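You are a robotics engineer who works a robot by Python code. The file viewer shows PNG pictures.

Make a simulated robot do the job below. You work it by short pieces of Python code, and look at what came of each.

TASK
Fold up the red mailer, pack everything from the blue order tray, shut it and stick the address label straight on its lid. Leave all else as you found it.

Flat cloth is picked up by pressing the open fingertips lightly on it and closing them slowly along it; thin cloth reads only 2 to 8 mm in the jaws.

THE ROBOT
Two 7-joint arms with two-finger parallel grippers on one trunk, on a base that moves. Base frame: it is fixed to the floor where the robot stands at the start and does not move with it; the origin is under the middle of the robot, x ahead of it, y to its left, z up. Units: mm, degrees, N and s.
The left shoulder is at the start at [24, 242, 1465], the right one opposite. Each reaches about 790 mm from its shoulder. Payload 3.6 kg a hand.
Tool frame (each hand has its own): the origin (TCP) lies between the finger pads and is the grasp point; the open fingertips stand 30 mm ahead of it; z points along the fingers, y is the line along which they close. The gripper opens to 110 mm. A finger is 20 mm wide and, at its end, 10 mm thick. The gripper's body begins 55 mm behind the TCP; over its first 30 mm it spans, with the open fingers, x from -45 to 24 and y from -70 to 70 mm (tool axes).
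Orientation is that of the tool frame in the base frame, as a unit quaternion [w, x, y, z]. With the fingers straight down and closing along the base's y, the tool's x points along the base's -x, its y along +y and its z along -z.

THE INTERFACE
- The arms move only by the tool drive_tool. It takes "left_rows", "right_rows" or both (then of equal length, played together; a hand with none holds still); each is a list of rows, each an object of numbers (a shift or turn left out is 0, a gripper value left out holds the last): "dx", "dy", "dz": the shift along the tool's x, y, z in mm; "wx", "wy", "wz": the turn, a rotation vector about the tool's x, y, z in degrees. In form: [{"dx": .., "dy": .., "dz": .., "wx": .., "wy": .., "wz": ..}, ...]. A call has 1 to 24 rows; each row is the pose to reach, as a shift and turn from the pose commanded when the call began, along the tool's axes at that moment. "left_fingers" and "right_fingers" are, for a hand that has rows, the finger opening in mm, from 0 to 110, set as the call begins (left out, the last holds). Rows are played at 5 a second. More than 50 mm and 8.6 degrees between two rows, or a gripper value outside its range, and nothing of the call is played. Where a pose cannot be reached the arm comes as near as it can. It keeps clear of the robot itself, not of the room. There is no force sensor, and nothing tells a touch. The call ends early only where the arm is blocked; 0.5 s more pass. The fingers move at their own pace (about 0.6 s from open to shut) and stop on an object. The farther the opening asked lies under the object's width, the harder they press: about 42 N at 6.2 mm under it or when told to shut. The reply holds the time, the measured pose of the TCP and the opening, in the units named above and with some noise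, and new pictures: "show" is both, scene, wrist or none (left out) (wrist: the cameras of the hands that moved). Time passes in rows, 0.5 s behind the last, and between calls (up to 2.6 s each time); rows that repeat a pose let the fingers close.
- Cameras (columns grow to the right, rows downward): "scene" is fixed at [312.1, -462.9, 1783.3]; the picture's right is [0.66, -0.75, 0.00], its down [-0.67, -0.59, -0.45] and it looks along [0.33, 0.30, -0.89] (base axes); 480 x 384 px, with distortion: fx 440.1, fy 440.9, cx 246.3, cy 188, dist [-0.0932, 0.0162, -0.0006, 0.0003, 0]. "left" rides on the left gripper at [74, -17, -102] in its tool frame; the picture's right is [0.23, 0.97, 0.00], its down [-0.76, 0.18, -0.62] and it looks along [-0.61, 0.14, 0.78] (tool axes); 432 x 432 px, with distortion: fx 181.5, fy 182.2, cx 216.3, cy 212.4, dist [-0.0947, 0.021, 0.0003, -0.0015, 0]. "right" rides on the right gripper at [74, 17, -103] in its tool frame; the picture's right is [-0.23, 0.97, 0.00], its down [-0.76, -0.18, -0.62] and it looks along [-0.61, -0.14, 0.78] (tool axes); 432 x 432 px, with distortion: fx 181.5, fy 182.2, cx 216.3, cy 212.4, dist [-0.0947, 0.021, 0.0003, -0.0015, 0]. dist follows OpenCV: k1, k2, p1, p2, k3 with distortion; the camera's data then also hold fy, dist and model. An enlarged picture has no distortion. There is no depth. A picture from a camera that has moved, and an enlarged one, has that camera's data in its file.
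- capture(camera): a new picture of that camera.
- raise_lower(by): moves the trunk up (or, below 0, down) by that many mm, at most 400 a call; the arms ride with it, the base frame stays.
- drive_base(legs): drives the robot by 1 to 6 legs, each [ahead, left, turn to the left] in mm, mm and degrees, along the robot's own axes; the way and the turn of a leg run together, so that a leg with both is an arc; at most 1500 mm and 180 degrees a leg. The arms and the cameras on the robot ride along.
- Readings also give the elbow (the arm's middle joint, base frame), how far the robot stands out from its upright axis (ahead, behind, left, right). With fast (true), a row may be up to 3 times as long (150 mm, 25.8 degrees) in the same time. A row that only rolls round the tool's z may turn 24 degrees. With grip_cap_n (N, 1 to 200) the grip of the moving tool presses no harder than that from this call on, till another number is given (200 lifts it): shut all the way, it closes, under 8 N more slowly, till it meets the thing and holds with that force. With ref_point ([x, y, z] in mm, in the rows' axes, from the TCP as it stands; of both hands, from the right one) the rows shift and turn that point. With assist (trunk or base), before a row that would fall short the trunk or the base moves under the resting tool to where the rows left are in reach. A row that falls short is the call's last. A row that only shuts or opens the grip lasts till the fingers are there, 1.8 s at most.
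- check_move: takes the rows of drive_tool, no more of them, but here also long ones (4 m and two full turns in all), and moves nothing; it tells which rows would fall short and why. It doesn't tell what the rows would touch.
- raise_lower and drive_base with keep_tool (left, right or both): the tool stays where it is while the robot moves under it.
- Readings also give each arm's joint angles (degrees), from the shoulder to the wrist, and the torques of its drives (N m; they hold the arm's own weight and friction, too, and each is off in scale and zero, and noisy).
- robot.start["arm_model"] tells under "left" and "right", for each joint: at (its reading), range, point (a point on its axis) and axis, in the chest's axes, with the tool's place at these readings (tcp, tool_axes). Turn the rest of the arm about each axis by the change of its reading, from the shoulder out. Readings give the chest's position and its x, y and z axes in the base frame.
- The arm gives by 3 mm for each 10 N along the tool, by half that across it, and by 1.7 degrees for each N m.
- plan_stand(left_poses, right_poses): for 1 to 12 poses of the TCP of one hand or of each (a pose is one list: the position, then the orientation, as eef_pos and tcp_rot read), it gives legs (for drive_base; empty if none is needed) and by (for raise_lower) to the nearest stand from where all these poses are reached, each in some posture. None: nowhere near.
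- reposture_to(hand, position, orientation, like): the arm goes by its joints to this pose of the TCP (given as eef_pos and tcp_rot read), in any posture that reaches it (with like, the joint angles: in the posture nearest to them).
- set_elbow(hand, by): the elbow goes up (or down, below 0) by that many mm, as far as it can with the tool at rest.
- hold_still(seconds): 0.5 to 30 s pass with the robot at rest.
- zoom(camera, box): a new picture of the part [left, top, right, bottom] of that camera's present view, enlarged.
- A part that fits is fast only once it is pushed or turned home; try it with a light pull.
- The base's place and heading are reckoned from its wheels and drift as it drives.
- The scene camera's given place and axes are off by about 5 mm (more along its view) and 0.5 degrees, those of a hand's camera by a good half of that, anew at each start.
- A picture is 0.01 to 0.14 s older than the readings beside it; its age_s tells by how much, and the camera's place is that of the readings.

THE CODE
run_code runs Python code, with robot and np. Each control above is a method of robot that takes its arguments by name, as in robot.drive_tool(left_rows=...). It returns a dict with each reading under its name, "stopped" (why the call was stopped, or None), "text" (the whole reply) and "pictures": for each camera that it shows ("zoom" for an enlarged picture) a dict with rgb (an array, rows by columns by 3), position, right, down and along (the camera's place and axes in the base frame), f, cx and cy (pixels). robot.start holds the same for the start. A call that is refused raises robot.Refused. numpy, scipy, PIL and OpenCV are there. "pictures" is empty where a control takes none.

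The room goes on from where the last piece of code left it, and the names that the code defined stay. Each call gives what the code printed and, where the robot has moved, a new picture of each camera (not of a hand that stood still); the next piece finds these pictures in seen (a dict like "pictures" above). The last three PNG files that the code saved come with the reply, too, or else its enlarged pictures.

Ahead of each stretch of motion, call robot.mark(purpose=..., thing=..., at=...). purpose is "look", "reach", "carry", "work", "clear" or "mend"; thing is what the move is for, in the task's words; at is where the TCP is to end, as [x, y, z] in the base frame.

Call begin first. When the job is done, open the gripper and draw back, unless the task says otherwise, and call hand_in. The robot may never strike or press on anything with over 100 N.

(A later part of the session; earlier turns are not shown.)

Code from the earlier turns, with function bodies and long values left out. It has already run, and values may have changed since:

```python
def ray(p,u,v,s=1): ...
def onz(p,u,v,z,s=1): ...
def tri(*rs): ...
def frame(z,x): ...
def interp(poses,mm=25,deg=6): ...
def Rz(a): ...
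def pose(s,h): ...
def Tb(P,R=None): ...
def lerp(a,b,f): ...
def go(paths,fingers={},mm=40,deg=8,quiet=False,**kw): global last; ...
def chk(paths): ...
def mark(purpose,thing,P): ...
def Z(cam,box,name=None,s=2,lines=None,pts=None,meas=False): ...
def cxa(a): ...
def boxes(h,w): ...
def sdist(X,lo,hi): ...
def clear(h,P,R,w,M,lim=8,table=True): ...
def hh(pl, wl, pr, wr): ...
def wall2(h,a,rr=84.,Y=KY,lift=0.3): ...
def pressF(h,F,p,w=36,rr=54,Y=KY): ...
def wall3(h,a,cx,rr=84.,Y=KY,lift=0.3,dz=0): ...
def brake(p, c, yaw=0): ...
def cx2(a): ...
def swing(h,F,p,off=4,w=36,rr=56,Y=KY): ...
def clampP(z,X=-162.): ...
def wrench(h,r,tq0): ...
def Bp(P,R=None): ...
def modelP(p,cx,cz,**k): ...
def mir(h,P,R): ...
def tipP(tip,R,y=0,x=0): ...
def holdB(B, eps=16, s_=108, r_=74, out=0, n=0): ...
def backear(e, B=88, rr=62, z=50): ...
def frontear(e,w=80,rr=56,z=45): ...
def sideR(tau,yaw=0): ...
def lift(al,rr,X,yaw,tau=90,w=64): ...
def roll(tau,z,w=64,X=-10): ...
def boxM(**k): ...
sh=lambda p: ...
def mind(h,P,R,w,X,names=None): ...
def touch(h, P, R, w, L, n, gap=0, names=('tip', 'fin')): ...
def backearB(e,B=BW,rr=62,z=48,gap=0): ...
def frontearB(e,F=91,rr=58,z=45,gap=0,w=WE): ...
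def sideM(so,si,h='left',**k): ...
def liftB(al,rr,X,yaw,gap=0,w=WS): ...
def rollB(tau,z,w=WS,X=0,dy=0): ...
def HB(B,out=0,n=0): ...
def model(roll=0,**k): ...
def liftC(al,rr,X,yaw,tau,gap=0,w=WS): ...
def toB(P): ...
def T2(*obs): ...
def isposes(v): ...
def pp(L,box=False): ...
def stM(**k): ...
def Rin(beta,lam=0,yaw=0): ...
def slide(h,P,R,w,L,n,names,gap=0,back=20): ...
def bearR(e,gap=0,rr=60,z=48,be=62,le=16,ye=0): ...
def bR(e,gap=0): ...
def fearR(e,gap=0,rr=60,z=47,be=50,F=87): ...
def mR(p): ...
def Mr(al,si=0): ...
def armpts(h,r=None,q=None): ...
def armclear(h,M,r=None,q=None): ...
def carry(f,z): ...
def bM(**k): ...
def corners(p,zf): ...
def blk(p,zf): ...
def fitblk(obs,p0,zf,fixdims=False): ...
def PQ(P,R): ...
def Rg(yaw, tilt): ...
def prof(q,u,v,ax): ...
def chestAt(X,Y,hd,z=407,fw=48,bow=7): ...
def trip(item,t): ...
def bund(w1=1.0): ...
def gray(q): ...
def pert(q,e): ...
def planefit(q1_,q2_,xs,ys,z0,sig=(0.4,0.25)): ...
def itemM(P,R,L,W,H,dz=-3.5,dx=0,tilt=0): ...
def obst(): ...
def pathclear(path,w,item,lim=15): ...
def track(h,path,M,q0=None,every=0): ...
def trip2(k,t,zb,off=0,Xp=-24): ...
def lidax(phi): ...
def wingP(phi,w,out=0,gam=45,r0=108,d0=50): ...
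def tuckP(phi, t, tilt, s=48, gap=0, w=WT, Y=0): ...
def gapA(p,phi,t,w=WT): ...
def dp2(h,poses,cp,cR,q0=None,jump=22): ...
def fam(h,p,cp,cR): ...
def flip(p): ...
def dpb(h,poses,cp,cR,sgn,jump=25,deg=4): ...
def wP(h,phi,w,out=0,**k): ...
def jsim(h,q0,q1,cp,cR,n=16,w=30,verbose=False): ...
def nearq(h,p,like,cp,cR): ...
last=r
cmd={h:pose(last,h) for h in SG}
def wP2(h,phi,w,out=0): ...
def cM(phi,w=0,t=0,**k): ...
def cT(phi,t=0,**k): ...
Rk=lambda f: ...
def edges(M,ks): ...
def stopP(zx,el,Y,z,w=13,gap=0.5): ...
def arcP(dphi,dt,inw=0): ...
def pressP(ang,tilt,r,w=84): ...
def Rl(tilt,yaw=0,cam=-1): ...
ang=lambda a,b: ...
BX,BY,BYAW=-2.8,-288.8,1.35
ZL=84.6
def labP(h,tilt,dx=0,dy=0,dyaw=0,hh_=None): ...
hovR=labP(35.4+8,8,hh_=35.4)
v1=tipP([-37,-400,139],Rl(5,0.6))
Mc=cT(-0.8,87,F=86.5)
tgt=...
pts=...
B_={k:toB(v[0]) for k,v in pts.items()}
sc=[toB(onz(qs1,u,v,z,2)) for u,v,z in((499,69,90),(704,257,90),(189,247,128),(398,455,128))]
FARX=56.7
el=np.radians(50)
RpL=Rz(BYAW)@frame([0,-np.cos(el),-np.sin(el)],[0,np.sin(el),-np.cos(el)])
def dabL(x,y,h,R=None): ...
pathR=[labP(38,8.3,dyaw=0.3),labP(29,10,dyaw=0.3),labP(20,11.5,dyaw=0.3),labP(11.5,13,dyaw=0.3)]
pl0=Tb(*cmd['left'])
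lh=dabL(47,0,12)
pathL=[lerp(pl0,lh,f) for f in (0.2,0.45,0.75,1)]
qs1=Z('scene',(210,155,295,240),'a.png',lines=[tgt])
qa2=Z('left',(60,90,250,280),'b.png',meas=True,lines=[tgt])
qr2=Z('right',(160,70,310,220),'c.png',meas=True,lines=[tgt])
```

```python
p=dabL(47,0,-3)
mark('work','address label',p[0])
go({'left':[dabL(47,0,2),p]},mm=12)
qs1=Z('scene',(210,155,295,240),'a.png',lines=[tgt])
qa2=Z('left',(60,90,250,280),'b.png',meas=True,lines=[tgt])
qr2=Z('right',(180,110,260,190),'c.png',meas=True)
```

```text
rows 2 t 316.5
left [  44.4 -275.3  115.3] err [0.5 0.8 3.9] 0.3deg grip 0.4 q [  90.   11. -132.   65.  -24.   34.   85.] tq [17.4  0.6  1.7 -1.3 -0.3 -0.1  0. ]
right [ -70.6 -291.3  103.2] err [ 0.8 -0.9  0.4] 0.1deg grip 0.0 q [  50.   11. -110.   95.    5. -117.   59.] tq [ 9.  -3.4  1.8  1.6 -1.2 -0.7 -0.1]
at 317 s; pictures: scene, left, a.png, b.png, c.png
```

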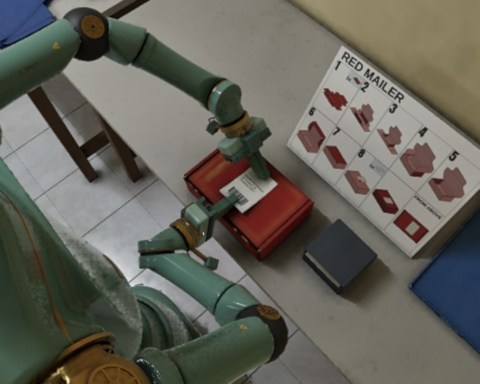

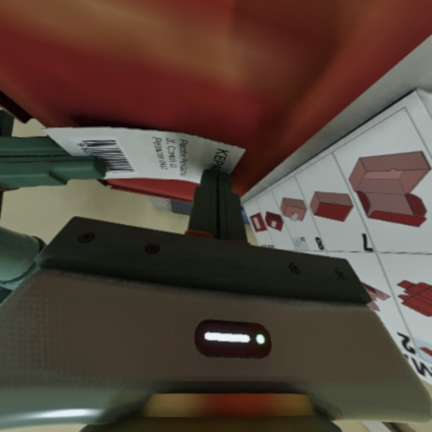

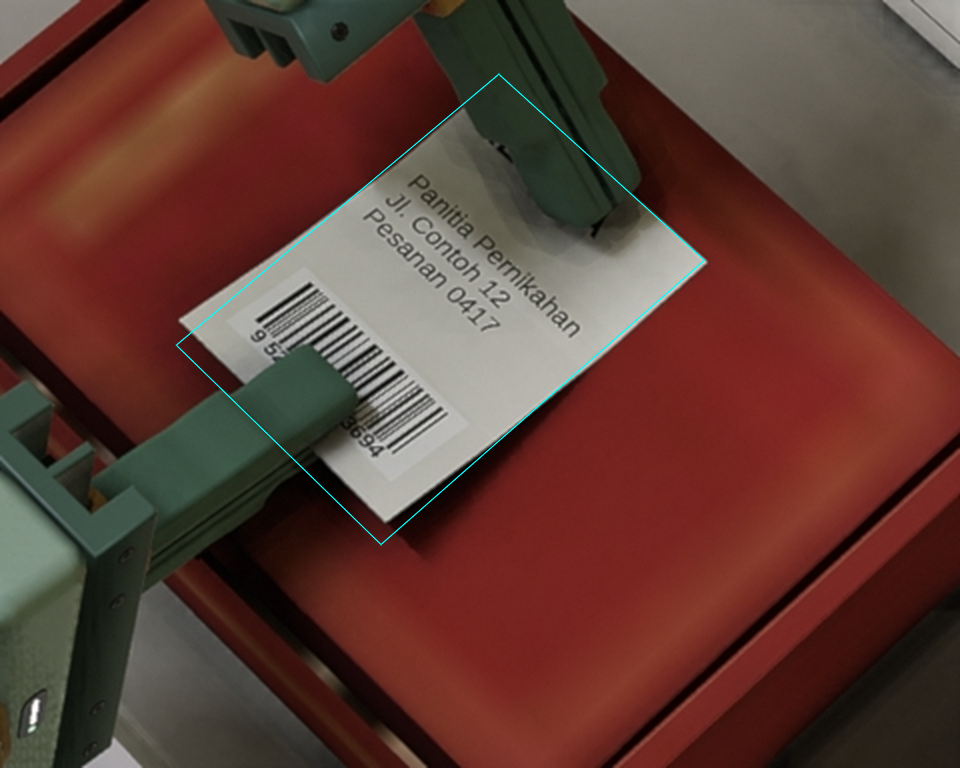

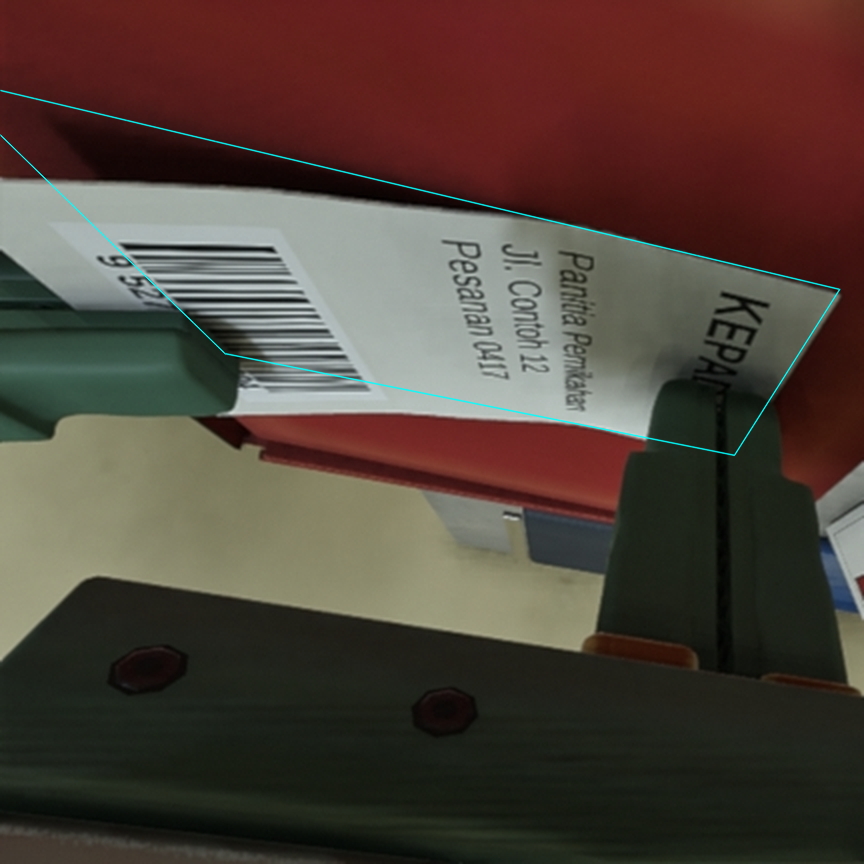

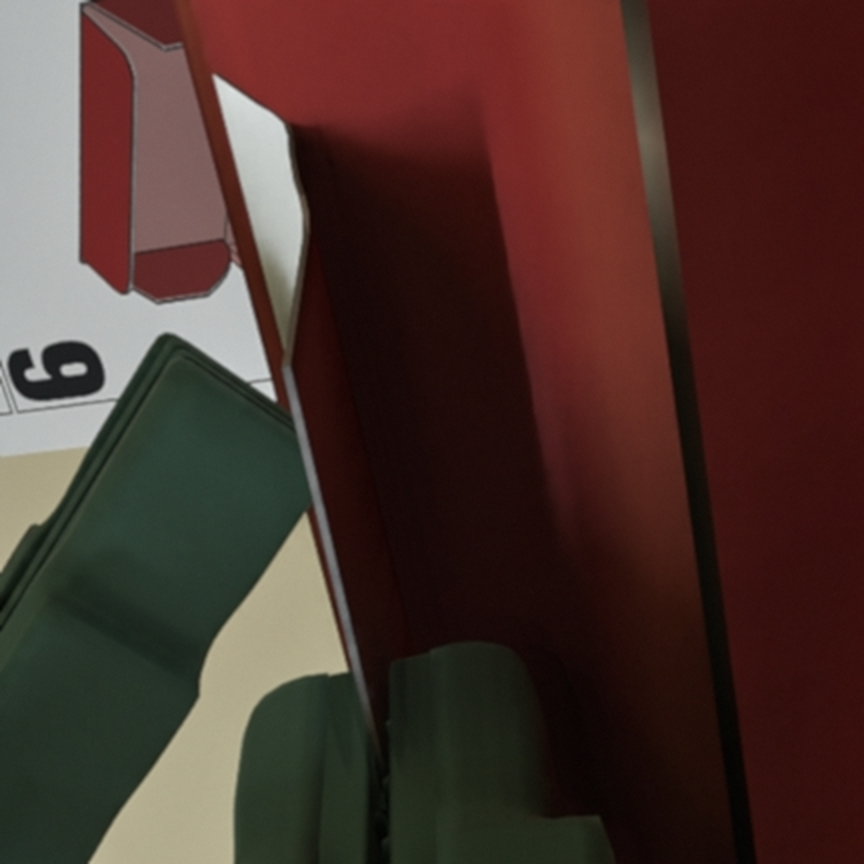

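```python
P,R=Tb(*cmd['right'])
mark('clear','address label',P+R@[0,0,-28])
go({'right':[(P+[0,0,1.5],R)]*2},fingers={'right':6.5})
assert last['right_grip_width']>4.5
p2=(P+[0,0,1.5]+R@[0,0,-28],R)
go({'right':[p2]},mm=10)
qs1=Z('scene',(210,155,295,240),'a.png',lines=[tgt])
qa2=Z('left',(20,70,250,300),'b.png',meas=True,lines=[tgt])
qr2=Z('right',(180,100,280,200),'c.png',meas=True)
```

```text
rows 2 t 317.0
left [  44.4 -275.2  115.2] err [0.5 0.9 3.8] 0.4deg grip 0.4 q [  90.   11. -132.   65.  -24.   34.   85.] tq [18.6  0.5  1.4 -1.  -0.4 -0.1  0.1]
right [ -71.8 -291.   103.8] err [-0.4 -0.5 -0.5] 0.2deg grip 6.0 q [  50.   12. -110.   96.    5. -118.   59.] tq [ 8.4 -3.2  2.   1.9 -1.2 -0.9 -0.1]
rows 3 t 318.2
left [  44.4 -275.2  115.2] err [0.5 0.9 3.8] 0.4deg grip 0.4 q [  90.   11. -132.   65.  -24.   34.   85.] tq [18.1  0.3  1.5 -1.4 -0.4 -0.1  0. ]
right [ -99.1 -291.3  110.8] err [-0.4 -0.2  0.2] 0.1deg grip 6.0 q [  47.   12. -110.  100.    5. -123.   60.] tq [ 7.8 -3.6  2.   1.7 -1.2 -0.9 -0.1]
at 318 s; pictures: scene, right, a.png, b.png, c.png
```

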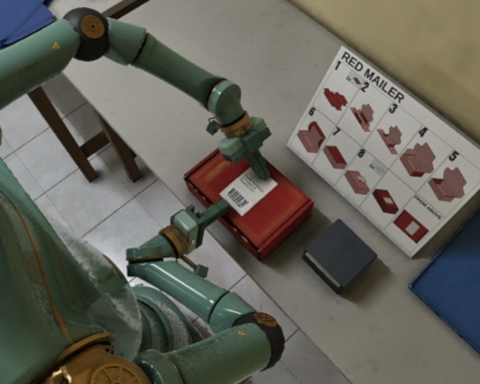

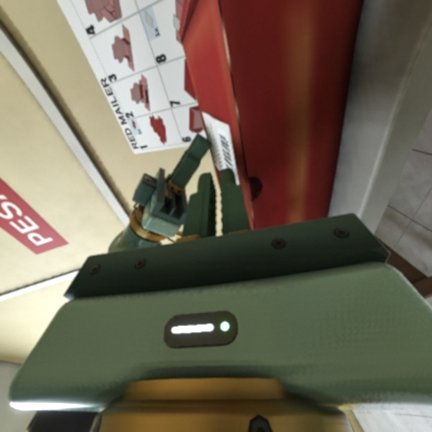

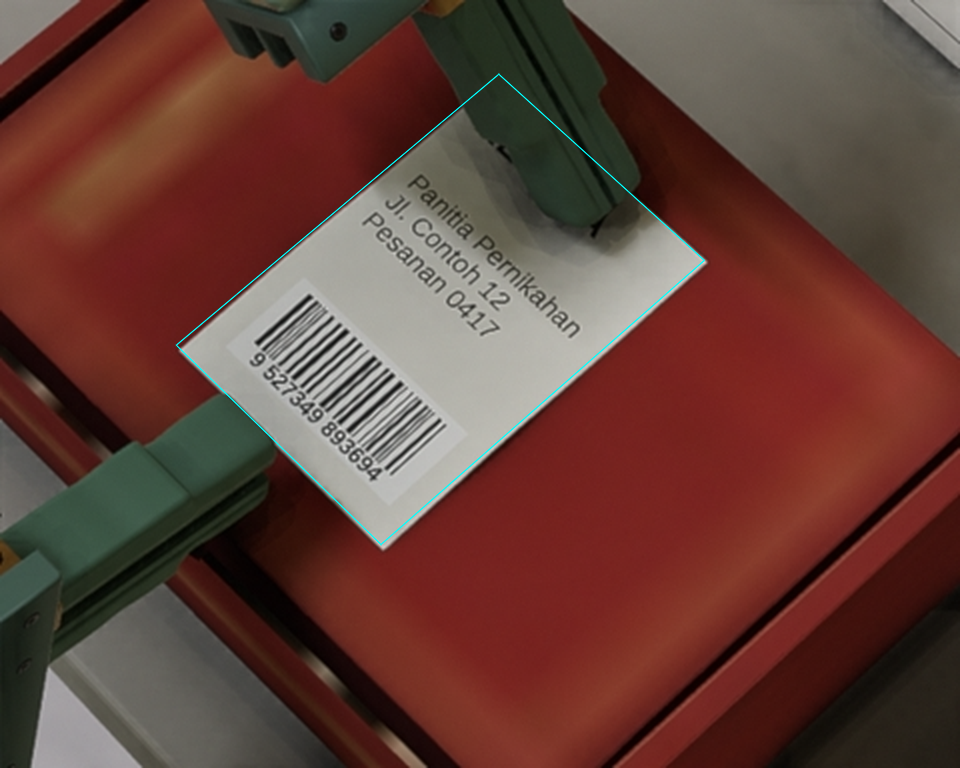

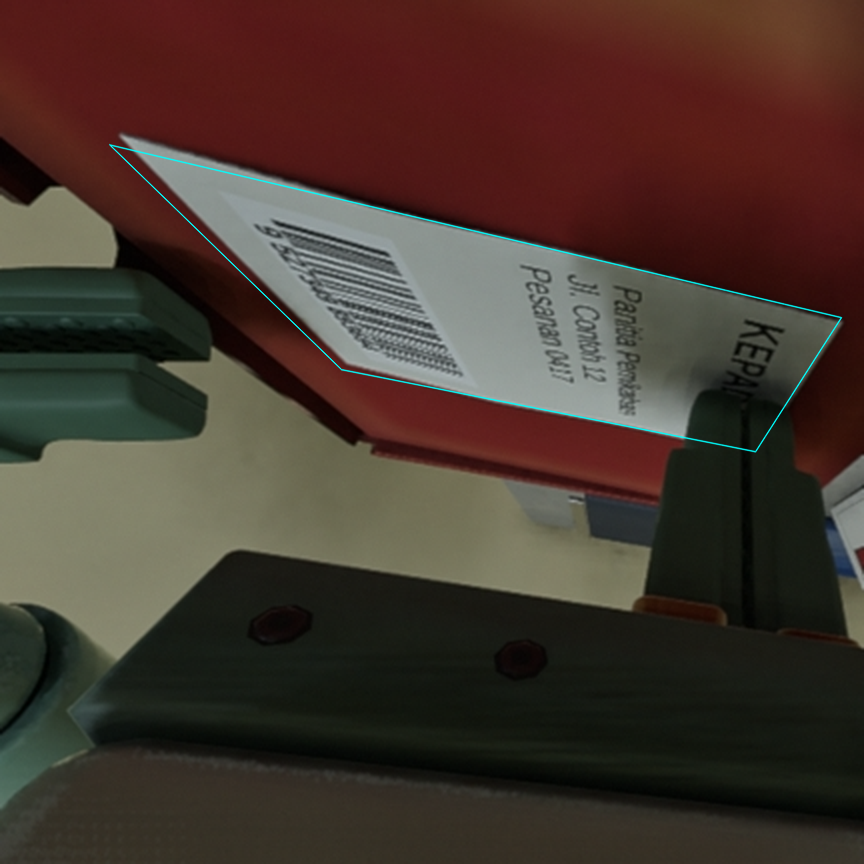

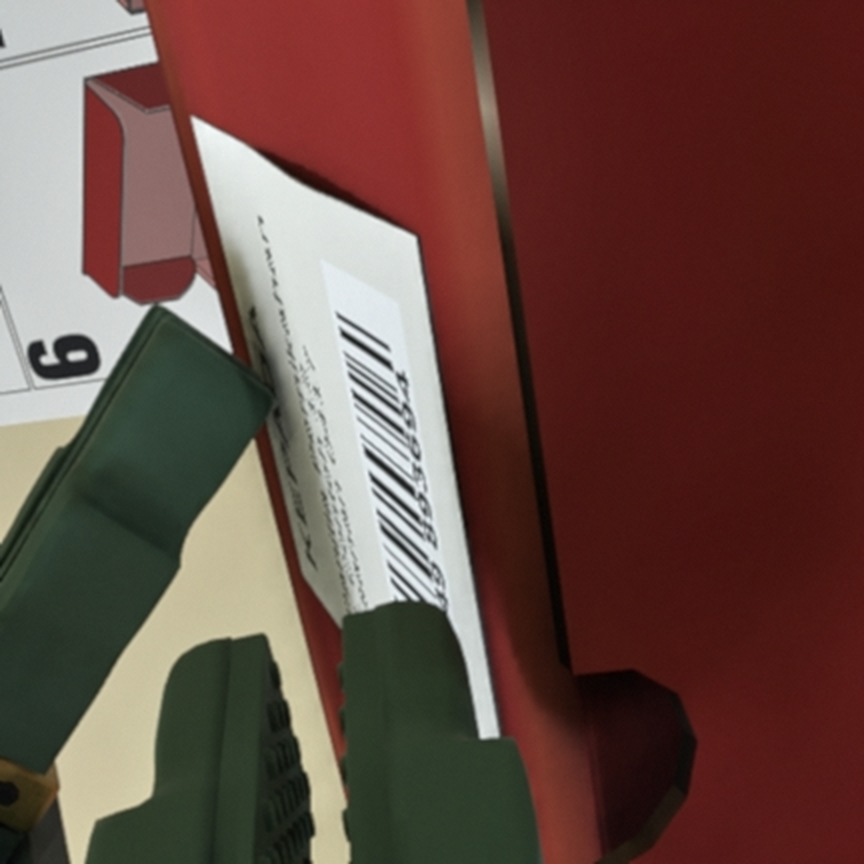

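```python
def zlab(x): return 84.9+0.016*x+0.2
def wipeP(x,h,tilt=33,y=0):
    R=Rz(BYAW)@Rl(tilt); c=np.array([BX,BY,0])+Rz(BYAW)@np.array([x,y,zlab(x)+h]); return (c-R@[0,10,30],R)
plL=Tb(*pose(last,'left'))
pathR=[wipeP(-35,14,23),wipeP(12,10,33),wipeP(21,3,33),wipeP(21,-3,33)]
for p in pathR: print(p[0].round(0),hh(plL,0,p,0),[c for c in clear('right',*p,0,Mc,lim=15) if c[0][:3] not in('tip',)])
print([c for c in clear('right',*wipeP(-53,-3),0,Mc,lim=15)])
chk({'right':pathR+[wipeP(-53,-3)]})
mark('reach','address label',pathR[-1][0])
go({'right':pathR},fingers={'right':0},mm=25)
qa2=Z('left',(60,90,250,280),'b.png',meas=True)
qr2=Z('right',(160,90,280,210),'c.png',meas=True)
```

```text
[ -61. -290.  119.] (55.5, 'rail', 'fin-') []
[ -11. -289.  120.] (8.8, 'fin-', 'tip-') [('rail', 'front', 13.6)]
[  -2. -289.  113.] (5.7, 'tip-', 'tip-') [('rail', 'front', 11.2), ('fin+', 'lid', 14.8), ('rail', 'lid', 8.3), ('rail', 'tuck', 8.4)]
[  -2. -289.  107.] (5.7, 'tip-', 'tip-') [('rail', 'front', 6.2), ('body', 'front', 11.8), ('fin+', 'lid', 8.8), ('rail', 'lid', 2.4), ('rail', 'tuck', 2.5)]
[('fin+', 'front', 10.9), ('tip+', 'lid', -1.4), ('fin+', 'lid', 8.7), ('tip-', 'lid', 6.4), ('tip+', 'tuck', 13.0), ('fin+', 'tuck', 8.7)]
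every row is in reach
rows 7 t 319.9
left [  44.3 -275.2  115.2] err [0.4 0.8 3.8] 0.4deg grip 0.4 q [  90.   11. -132.   65.  -24.   34.   85.] tq [17.9 -0.4  1.9 -1.  -0.3  0.   0. ]
right [  -2.  -289.8  109.7] err [-0.5 -1.   2.5] 0.6deg grip 0.0 q [  62.   12. -105.   94.   26.  -98.   44.] tq [ 9.7 -1.8  2.   0.2 -0.2  0.  -0. ]
at 320 s; pictures: scene, right, b.png, c.png
```

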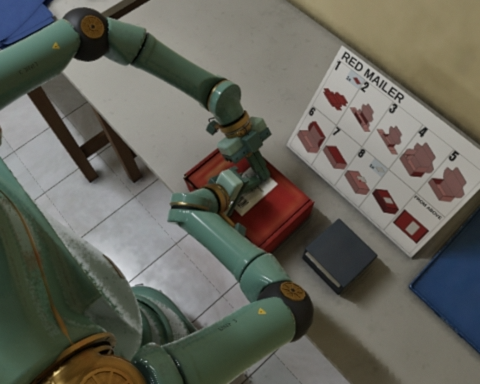

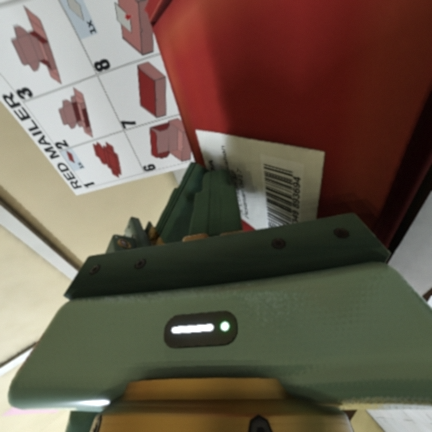

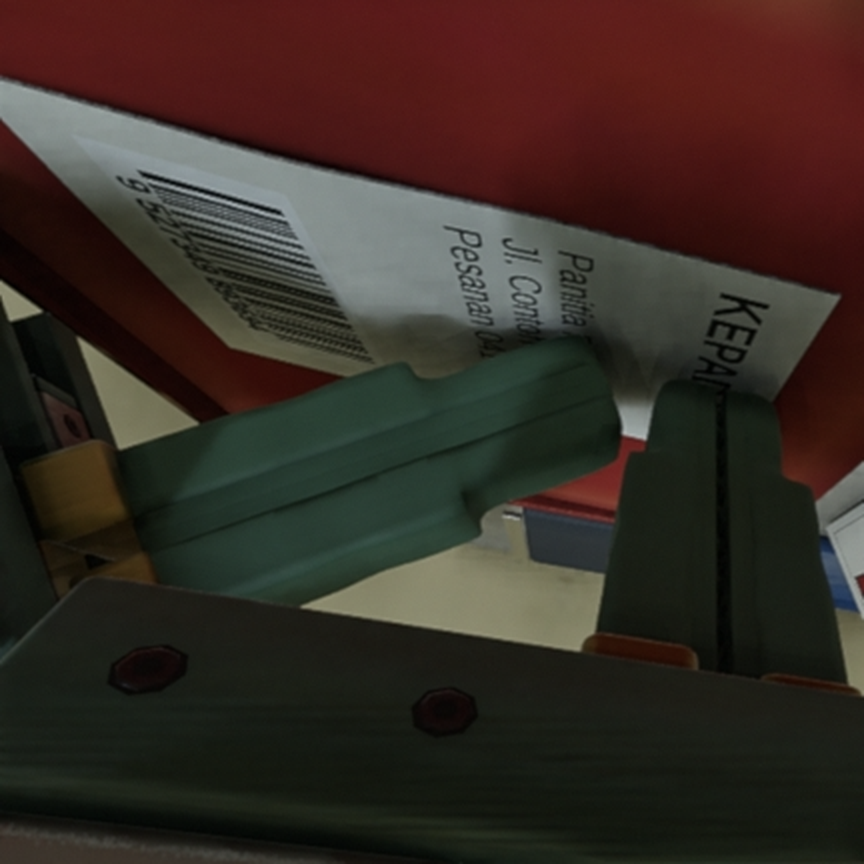

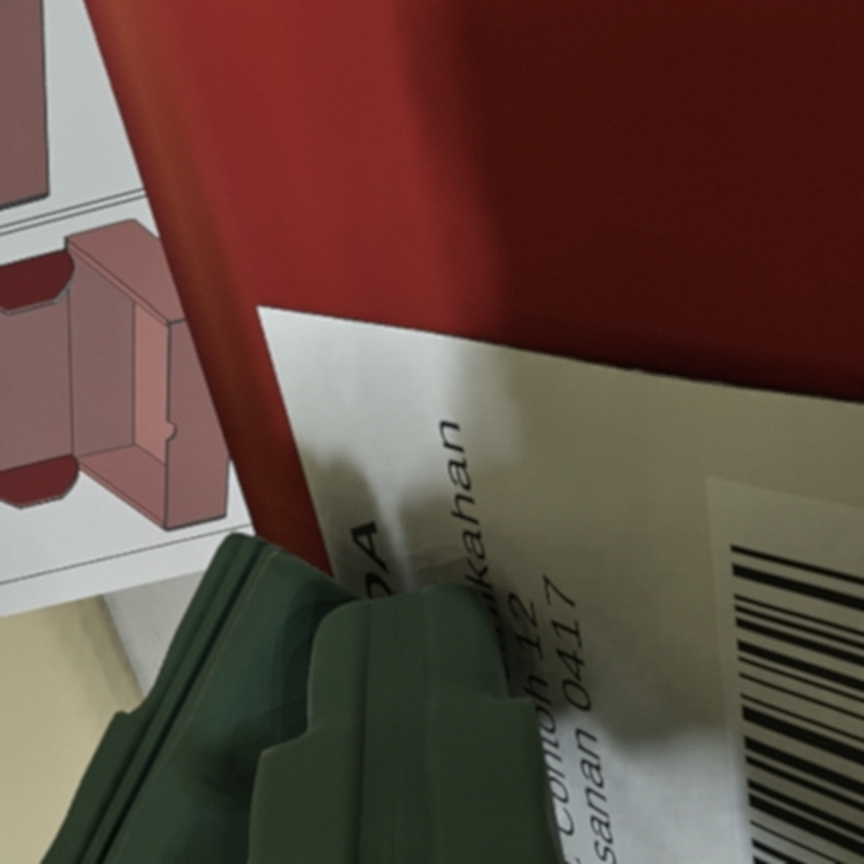

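```python
p=wipeP(-51,-3)
mark('work','address label',p[0])
go({'right':[p]},mm=8)
qs1=Z('scene',(210,155,295,240),'a.png',lines=[tgt])
qa2=Z('left',(20,70,250,300),'b.png',meas=True,lines=[tgt])
qr2=Z('right',(130,70,280,220),'c.png',meas=True)
```

```text
rows 10 t 322.4
left [  44.3 -275.2  115.2] err [0.4 0.8 3.8] 0.5deg grip 0.4 q [  90.   11. -132.   65.  -24.   34.   85.] tq [18.6  0.5  1.4 -1.2 -0.4 -0.2  0. ]
right [ -70.3 -290.8  107.2] err [ 3.2 -0.3  1.2] 0.5deg grip 0.0 q [  54.   14. -104.  105.   25. -113.   50.] tq [ 6.6 -2.5  1.   1.7  0.5 -0.  -0. ]
at 322 s; pictures: scene, right, a.png, b.png, c.png
```

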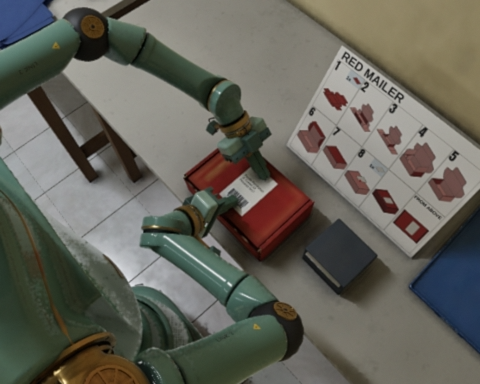

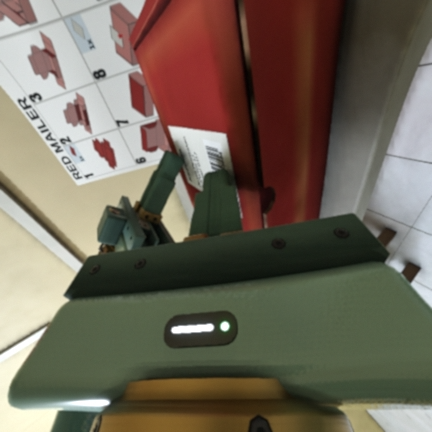

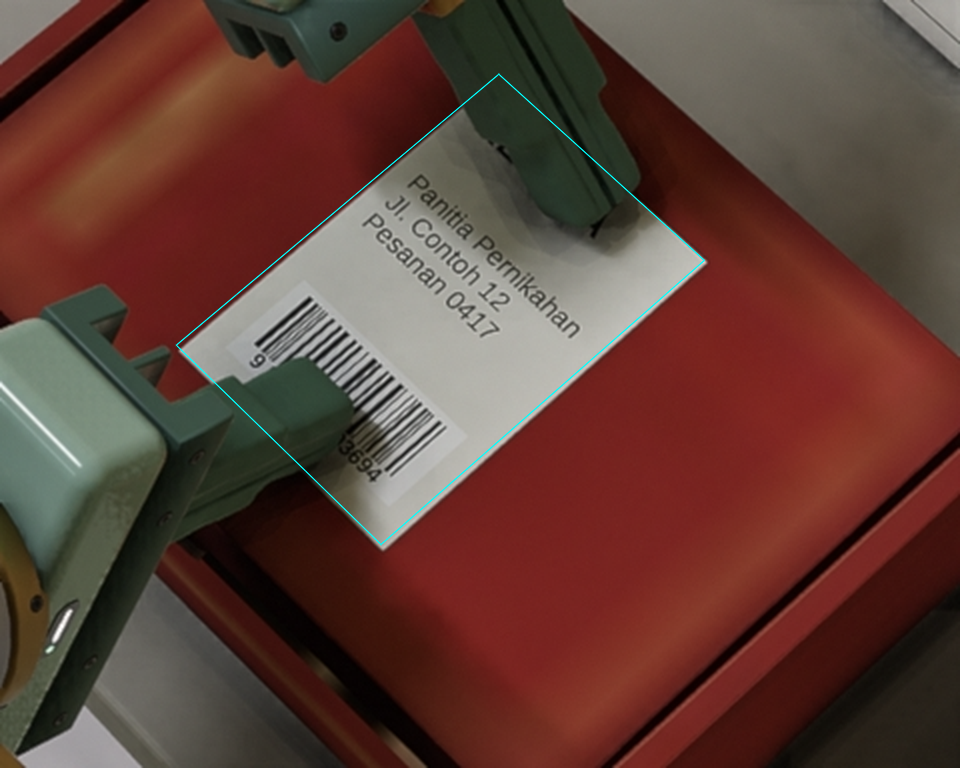

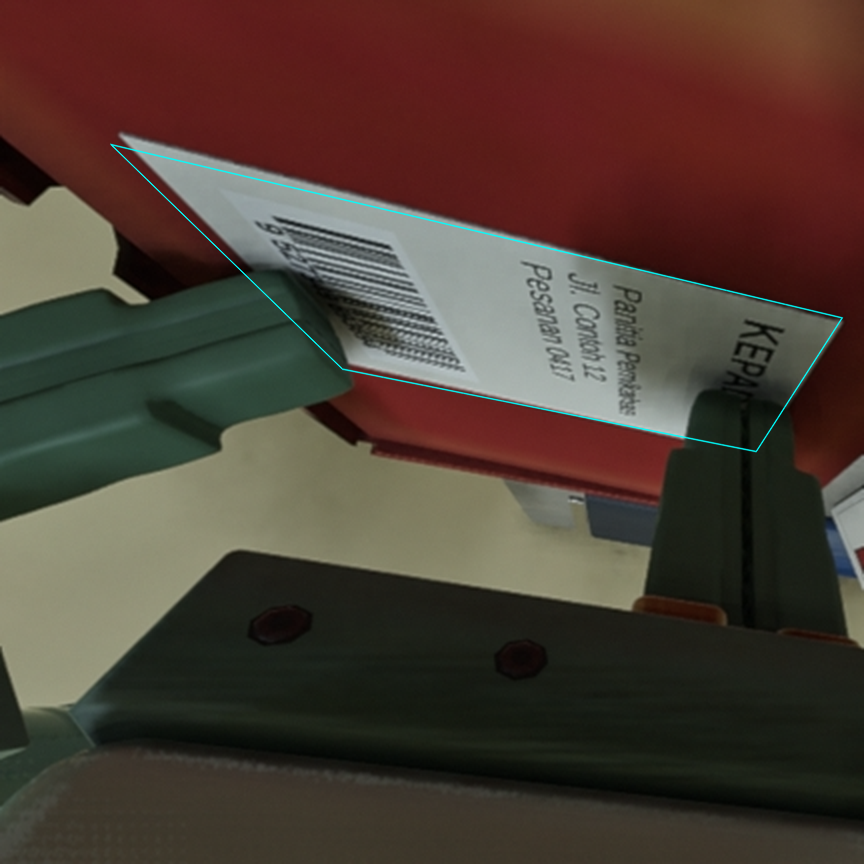

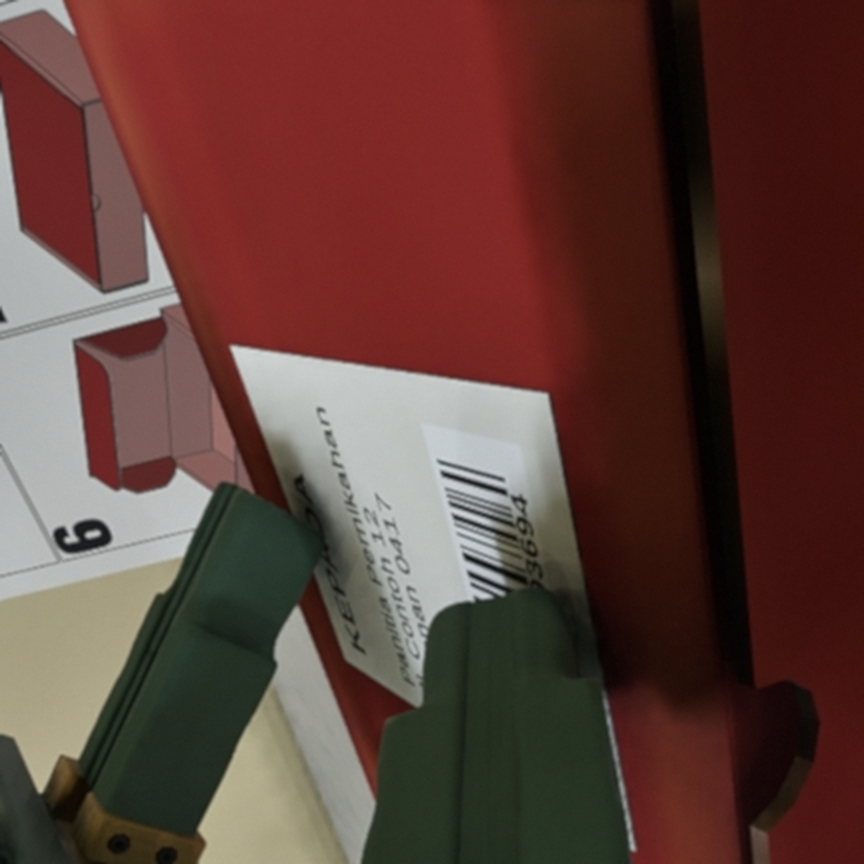

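```python
zB=Z('scene',(246,238,276,262),'b.png'); zA=Z('scene',(180,165,210,189),'a.png')
print('front top outer R',toB(onz(zB,372,444,83.4,2)),'L',toB(onz(zA,121,404,83.4,2)),'bottom R',toB(onz(zB,423,716,1.2,2)))
print('lid edge',toB(onz(zB,340,268,82,2)))
qr2=Z('right',(215,0,335,120),'c.png',meas=True)
```

```text
front top outer R [ -91.3 -124.    83.4] L [-91.2 126.9  83.4] bottom R [ -84.3 -124.8    1.2]
lid edge [ -83.2 -112.3   82. ]
at 322 s; pictures: b.png, a.png, c.png
```

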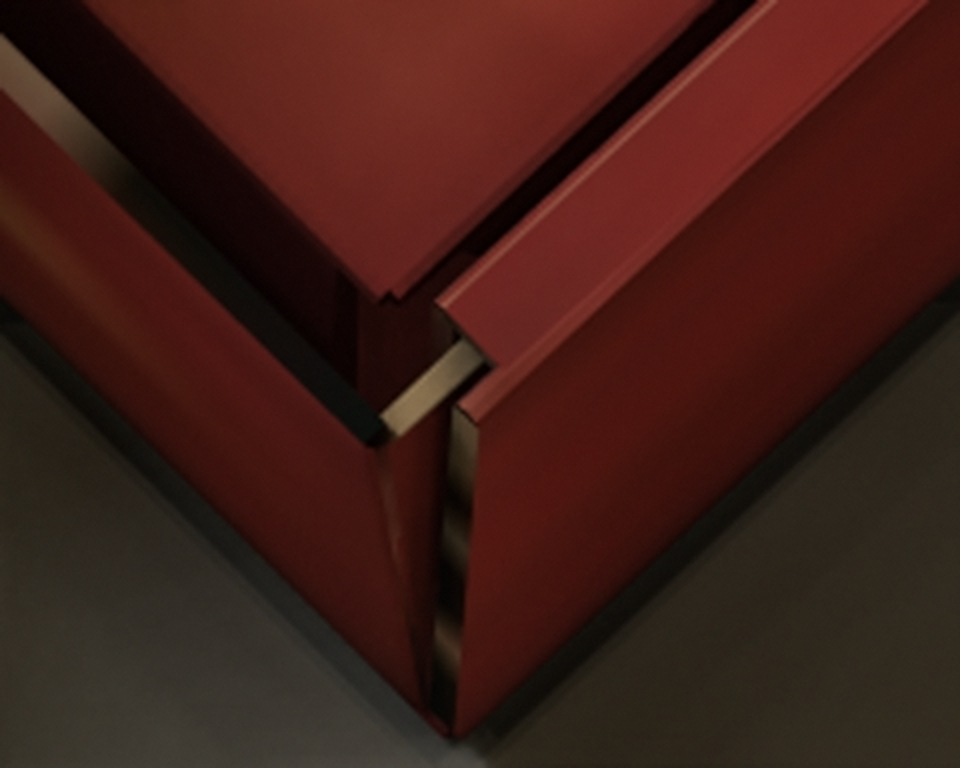

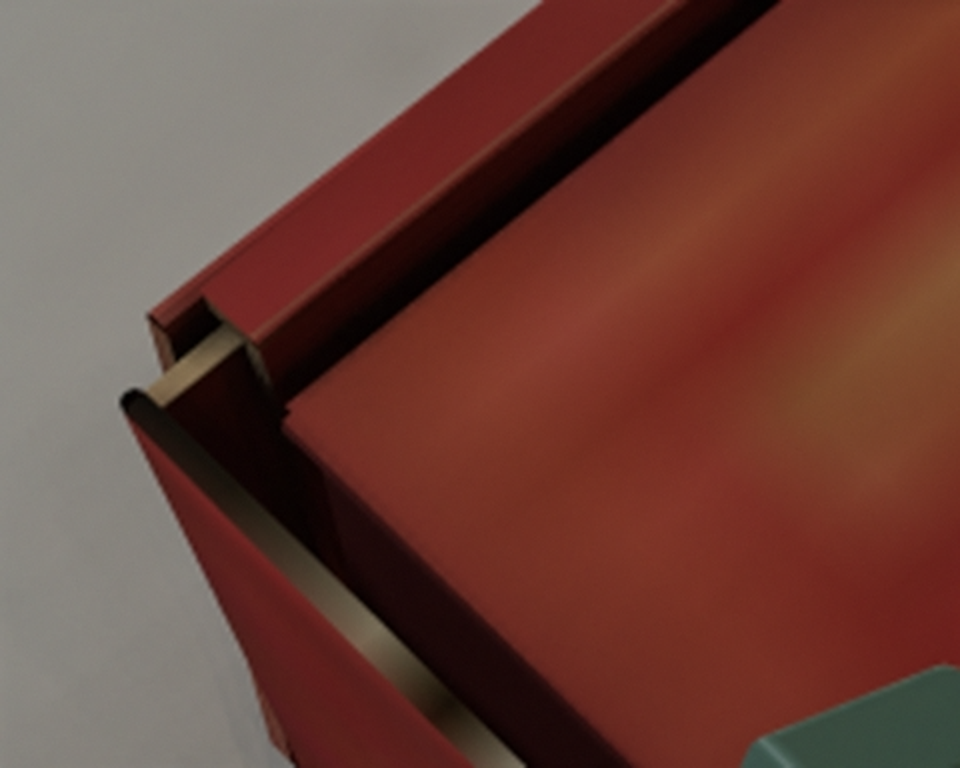

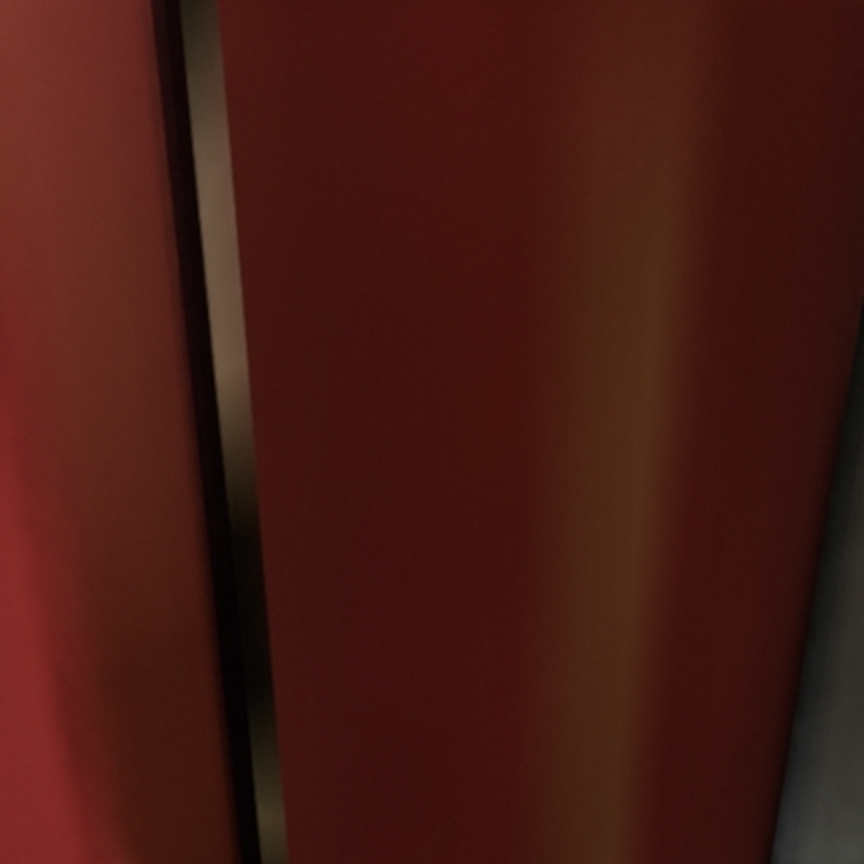

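```python
def wallP(x,z=74,y=-25,tilt=30):
    R=Rz(BYAW)@Rl(tilt); c=np.array([BX,BY,0])+Rz(BYAW)@np.array([x,y,z]); return (c-R@[0,-10,30],R)
pathR=[wipeP(-56,6),wallP(-80,108,-10,32),wallP(-100,100,-20,31),wallP(-99,76),wallP(-94,74)]
pathL=[dabL(47,0,-3),dabL(45,0,5),dabL(35,0,5),dabL(33,0,1),dabL(33,0,-3.3)]
Mc=cT(-0.8,87,F=86)
for p in interp(pathR,8,5): print(p[0].round(0),sorted(clear('right',*p,0,Mc,lim=12),key=lambda c:c[2])[:2])
chk({'right':pathR+[wallP(-84)],'left':pathL+[pathL[-1]]})
mark('work','address label',pathL[-1][0])
go({'right':pathR,'left':pathL},mm=26)
mark('work','red mailer front wall',wallP(-83.5)[0])
go({'right':[wallP(-83.5)]},mm=4)
zB=Z('scene',(246,238,276,262),'b.png')
qs1=Z('scene',(210,155,295,240),'a.png',lines=[tgt])
```

```text
[ -78. -291.  115.] [('tip+', 'lid', 7.3)]
[ -85. -293.  115.] [('tip+', 'lid', 7.8)]
[ -92. -295.  115.] [('tip+', 'lid', 7.8), ('tip+', 'tuck', 11.6)]
[ -99. -297.  115.] [('tip+', 'lid', 7.9), ('tip+', 'tuck', 8.4)]
[-106. -299.  115.] [('tip+', 'front', 8.7), ('tip+', 'lid', 8.9)]
[-113. -301.  115.] [('tip+', 'front', 6.7)]
[-118. -304.  113.] [('tip+', 'front', 6.8)]
[-123. -307.  111.] [('tip+', 'front', 9.6)]
[-128. -309.  109.] []
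[-133. -312.  107.] []
[-133. -313.  101.] []
[-133. -314.   95.] [('tip-', 'front', 9.4)]
[-132. -316.   88.] [('tip-', 'front', 8.1)]
[-132. -317.   82.] [('tip-', 'front', 8.5)]
[-127. -317.   80.] [('tip-', 'front', 3.6), ('tip+', 'front', 9.0)]
every row is in reach
rows 6 t 324.2
left [  30.6 -274.8  115.1] err [0.6 1.6 4. ] 0.5deg grip 0.4 q [  91.   13. -132.   70.  -24.   30.   86.] tq [16.1  0.9  1.  -1.  -0.4  0.   0. ]
right [-126.8 -317.9   79.9] err [ 0.3 -1.1 -0.4] 0.3deg grip 0.0 q [  47.   18. -109.  108.   16. -119.   56.] tq [ 8.4 -2.1  2.   2.3 -0.9 -0.8 -0.1]
rows 3 t 325.2
left [  30.5 -274.7  115.1] err [0.6 1.7 4. ] 0.7deg grip 0.4 q [  91.   13. -132.   70.  -24.   30.   86.] tq [16.   0.3  0.9 -1.  -0.4  0.1  0. ]
right [-118.6 -317.6   80.1] err [-1.9 -1.1 -0.2] 0.3deg grip 0.0 q [  49.   18. -110.  108.   18. -117.   56.] tq [ 9.8 -0.5  2.6  1.7 -1.2 -1.  -0.1]
at 325 s; pictures: scene, right, left, b.png, a.png
```

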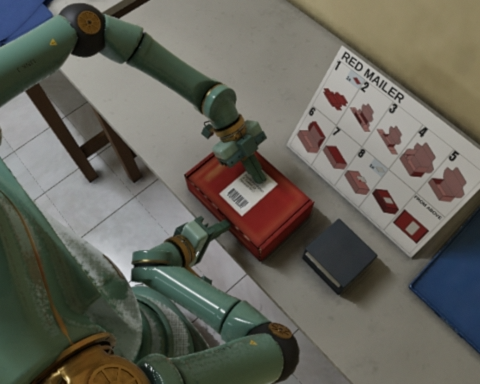

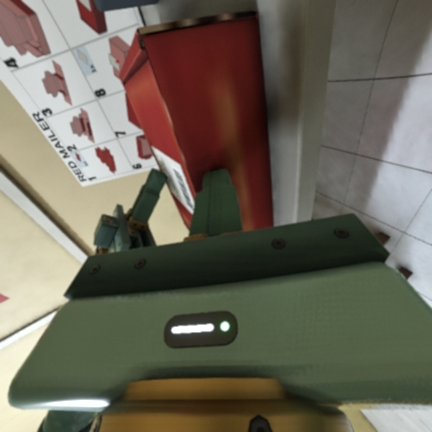

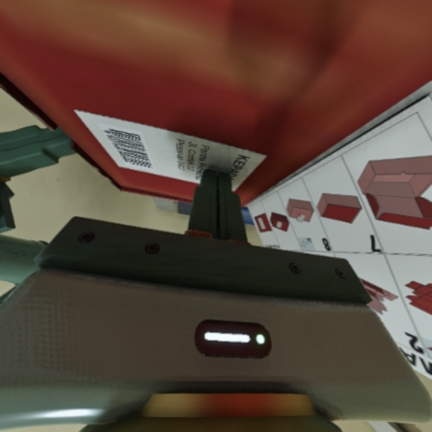

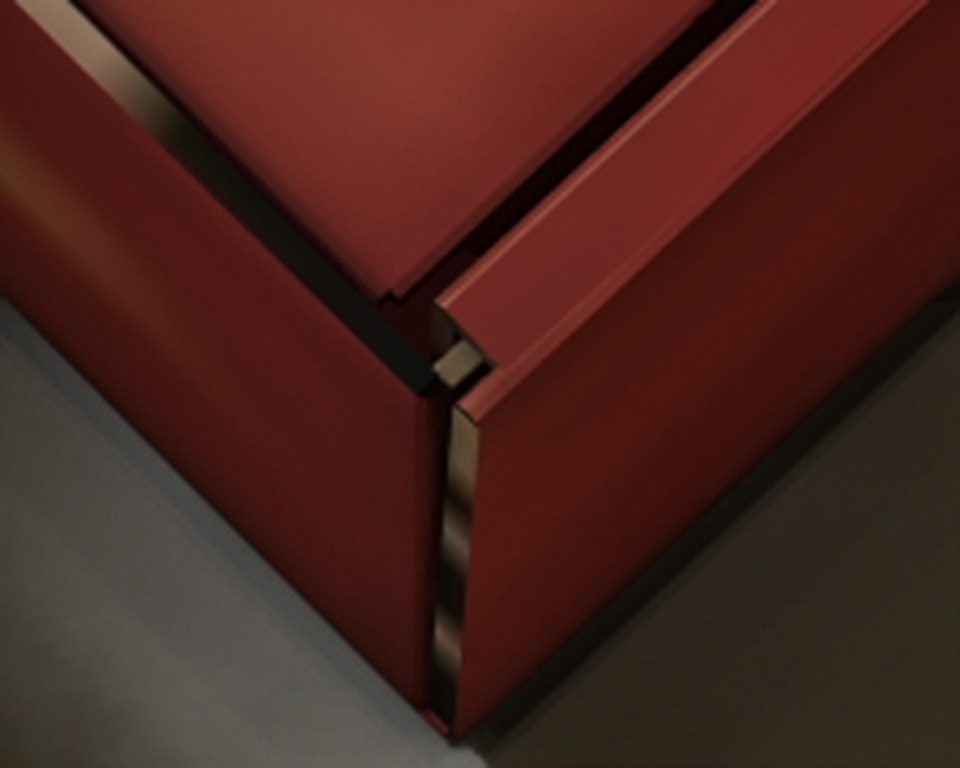

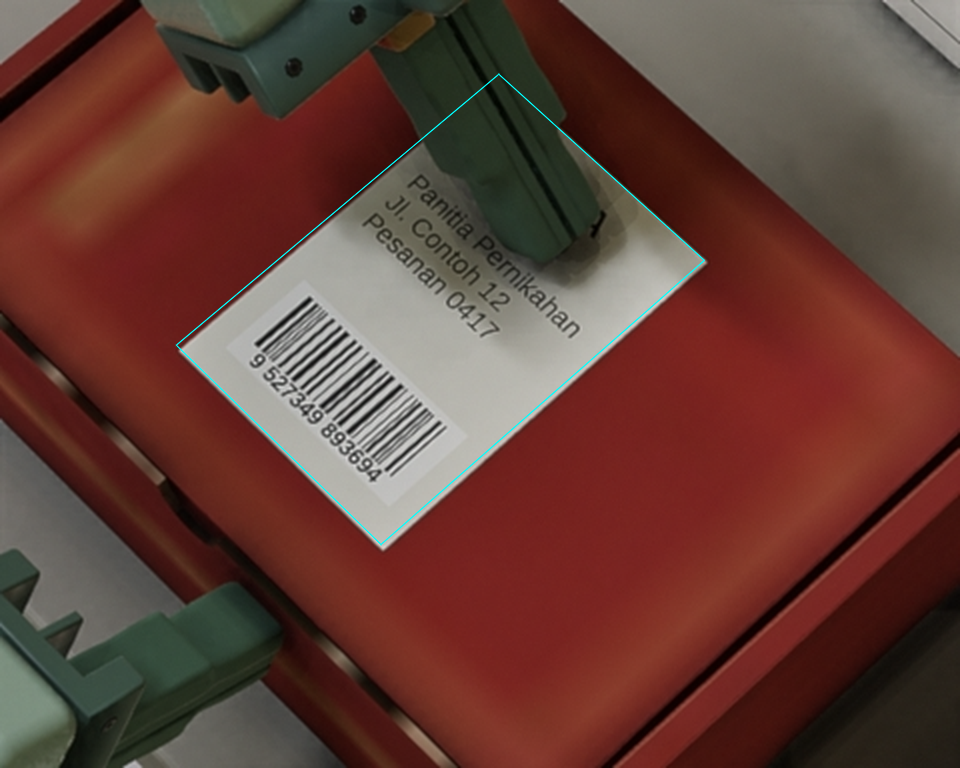

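```python
pr0=Tb(*cmd['right']); pl0=Tb(*cmd['left'])
r1=(pr0[0]+[-14,-2,4],pr0[1]); r2=(pr0[0]+[-30,-18,30],pr0[1])
l1=(pl0[0]+[0,3,12],pl0[1]); l2=(pl0[0]+[-4,28,36],pl0[1])
chk({'right':[r1,r2],'left':[l1,l2]})
mark('clear','red mailer',r2[0])
go({'right':[r1,r2],'left':[l1,l2]},mm=22)
zB=Z('scene',(246,238,276,262),'b.png')
qa2=Z('left',(50,60,290,300),'c.png',meas=True)
qr2=Z('right',(130,40,300,210),'a.png',meas=True)
```

```text
every row is in reach
rows 3 t 326.4
left [  25.3 -248.3  147. ] err [-0.7  0.1 -0.1] 0.3deg grip 0.3 q [  98.   18. -134.   78.  -24.   30.   88.] tq [22.2 -0.2  4.7 -1.4  0.1  0.1 -0. ]
right [-145.6 -334.5  109.1] err [ 1.   0.  -1.2] 0.3deg grip 0.0 q [  45.   22. -107.  118.   18. -126.   55.] tq [ 6.8 -0.4  1.4  2.6 -1.1 -0.8 -0. ]
at 326 s; pictures: scene, right, left, b.png, c.png, a.png
```

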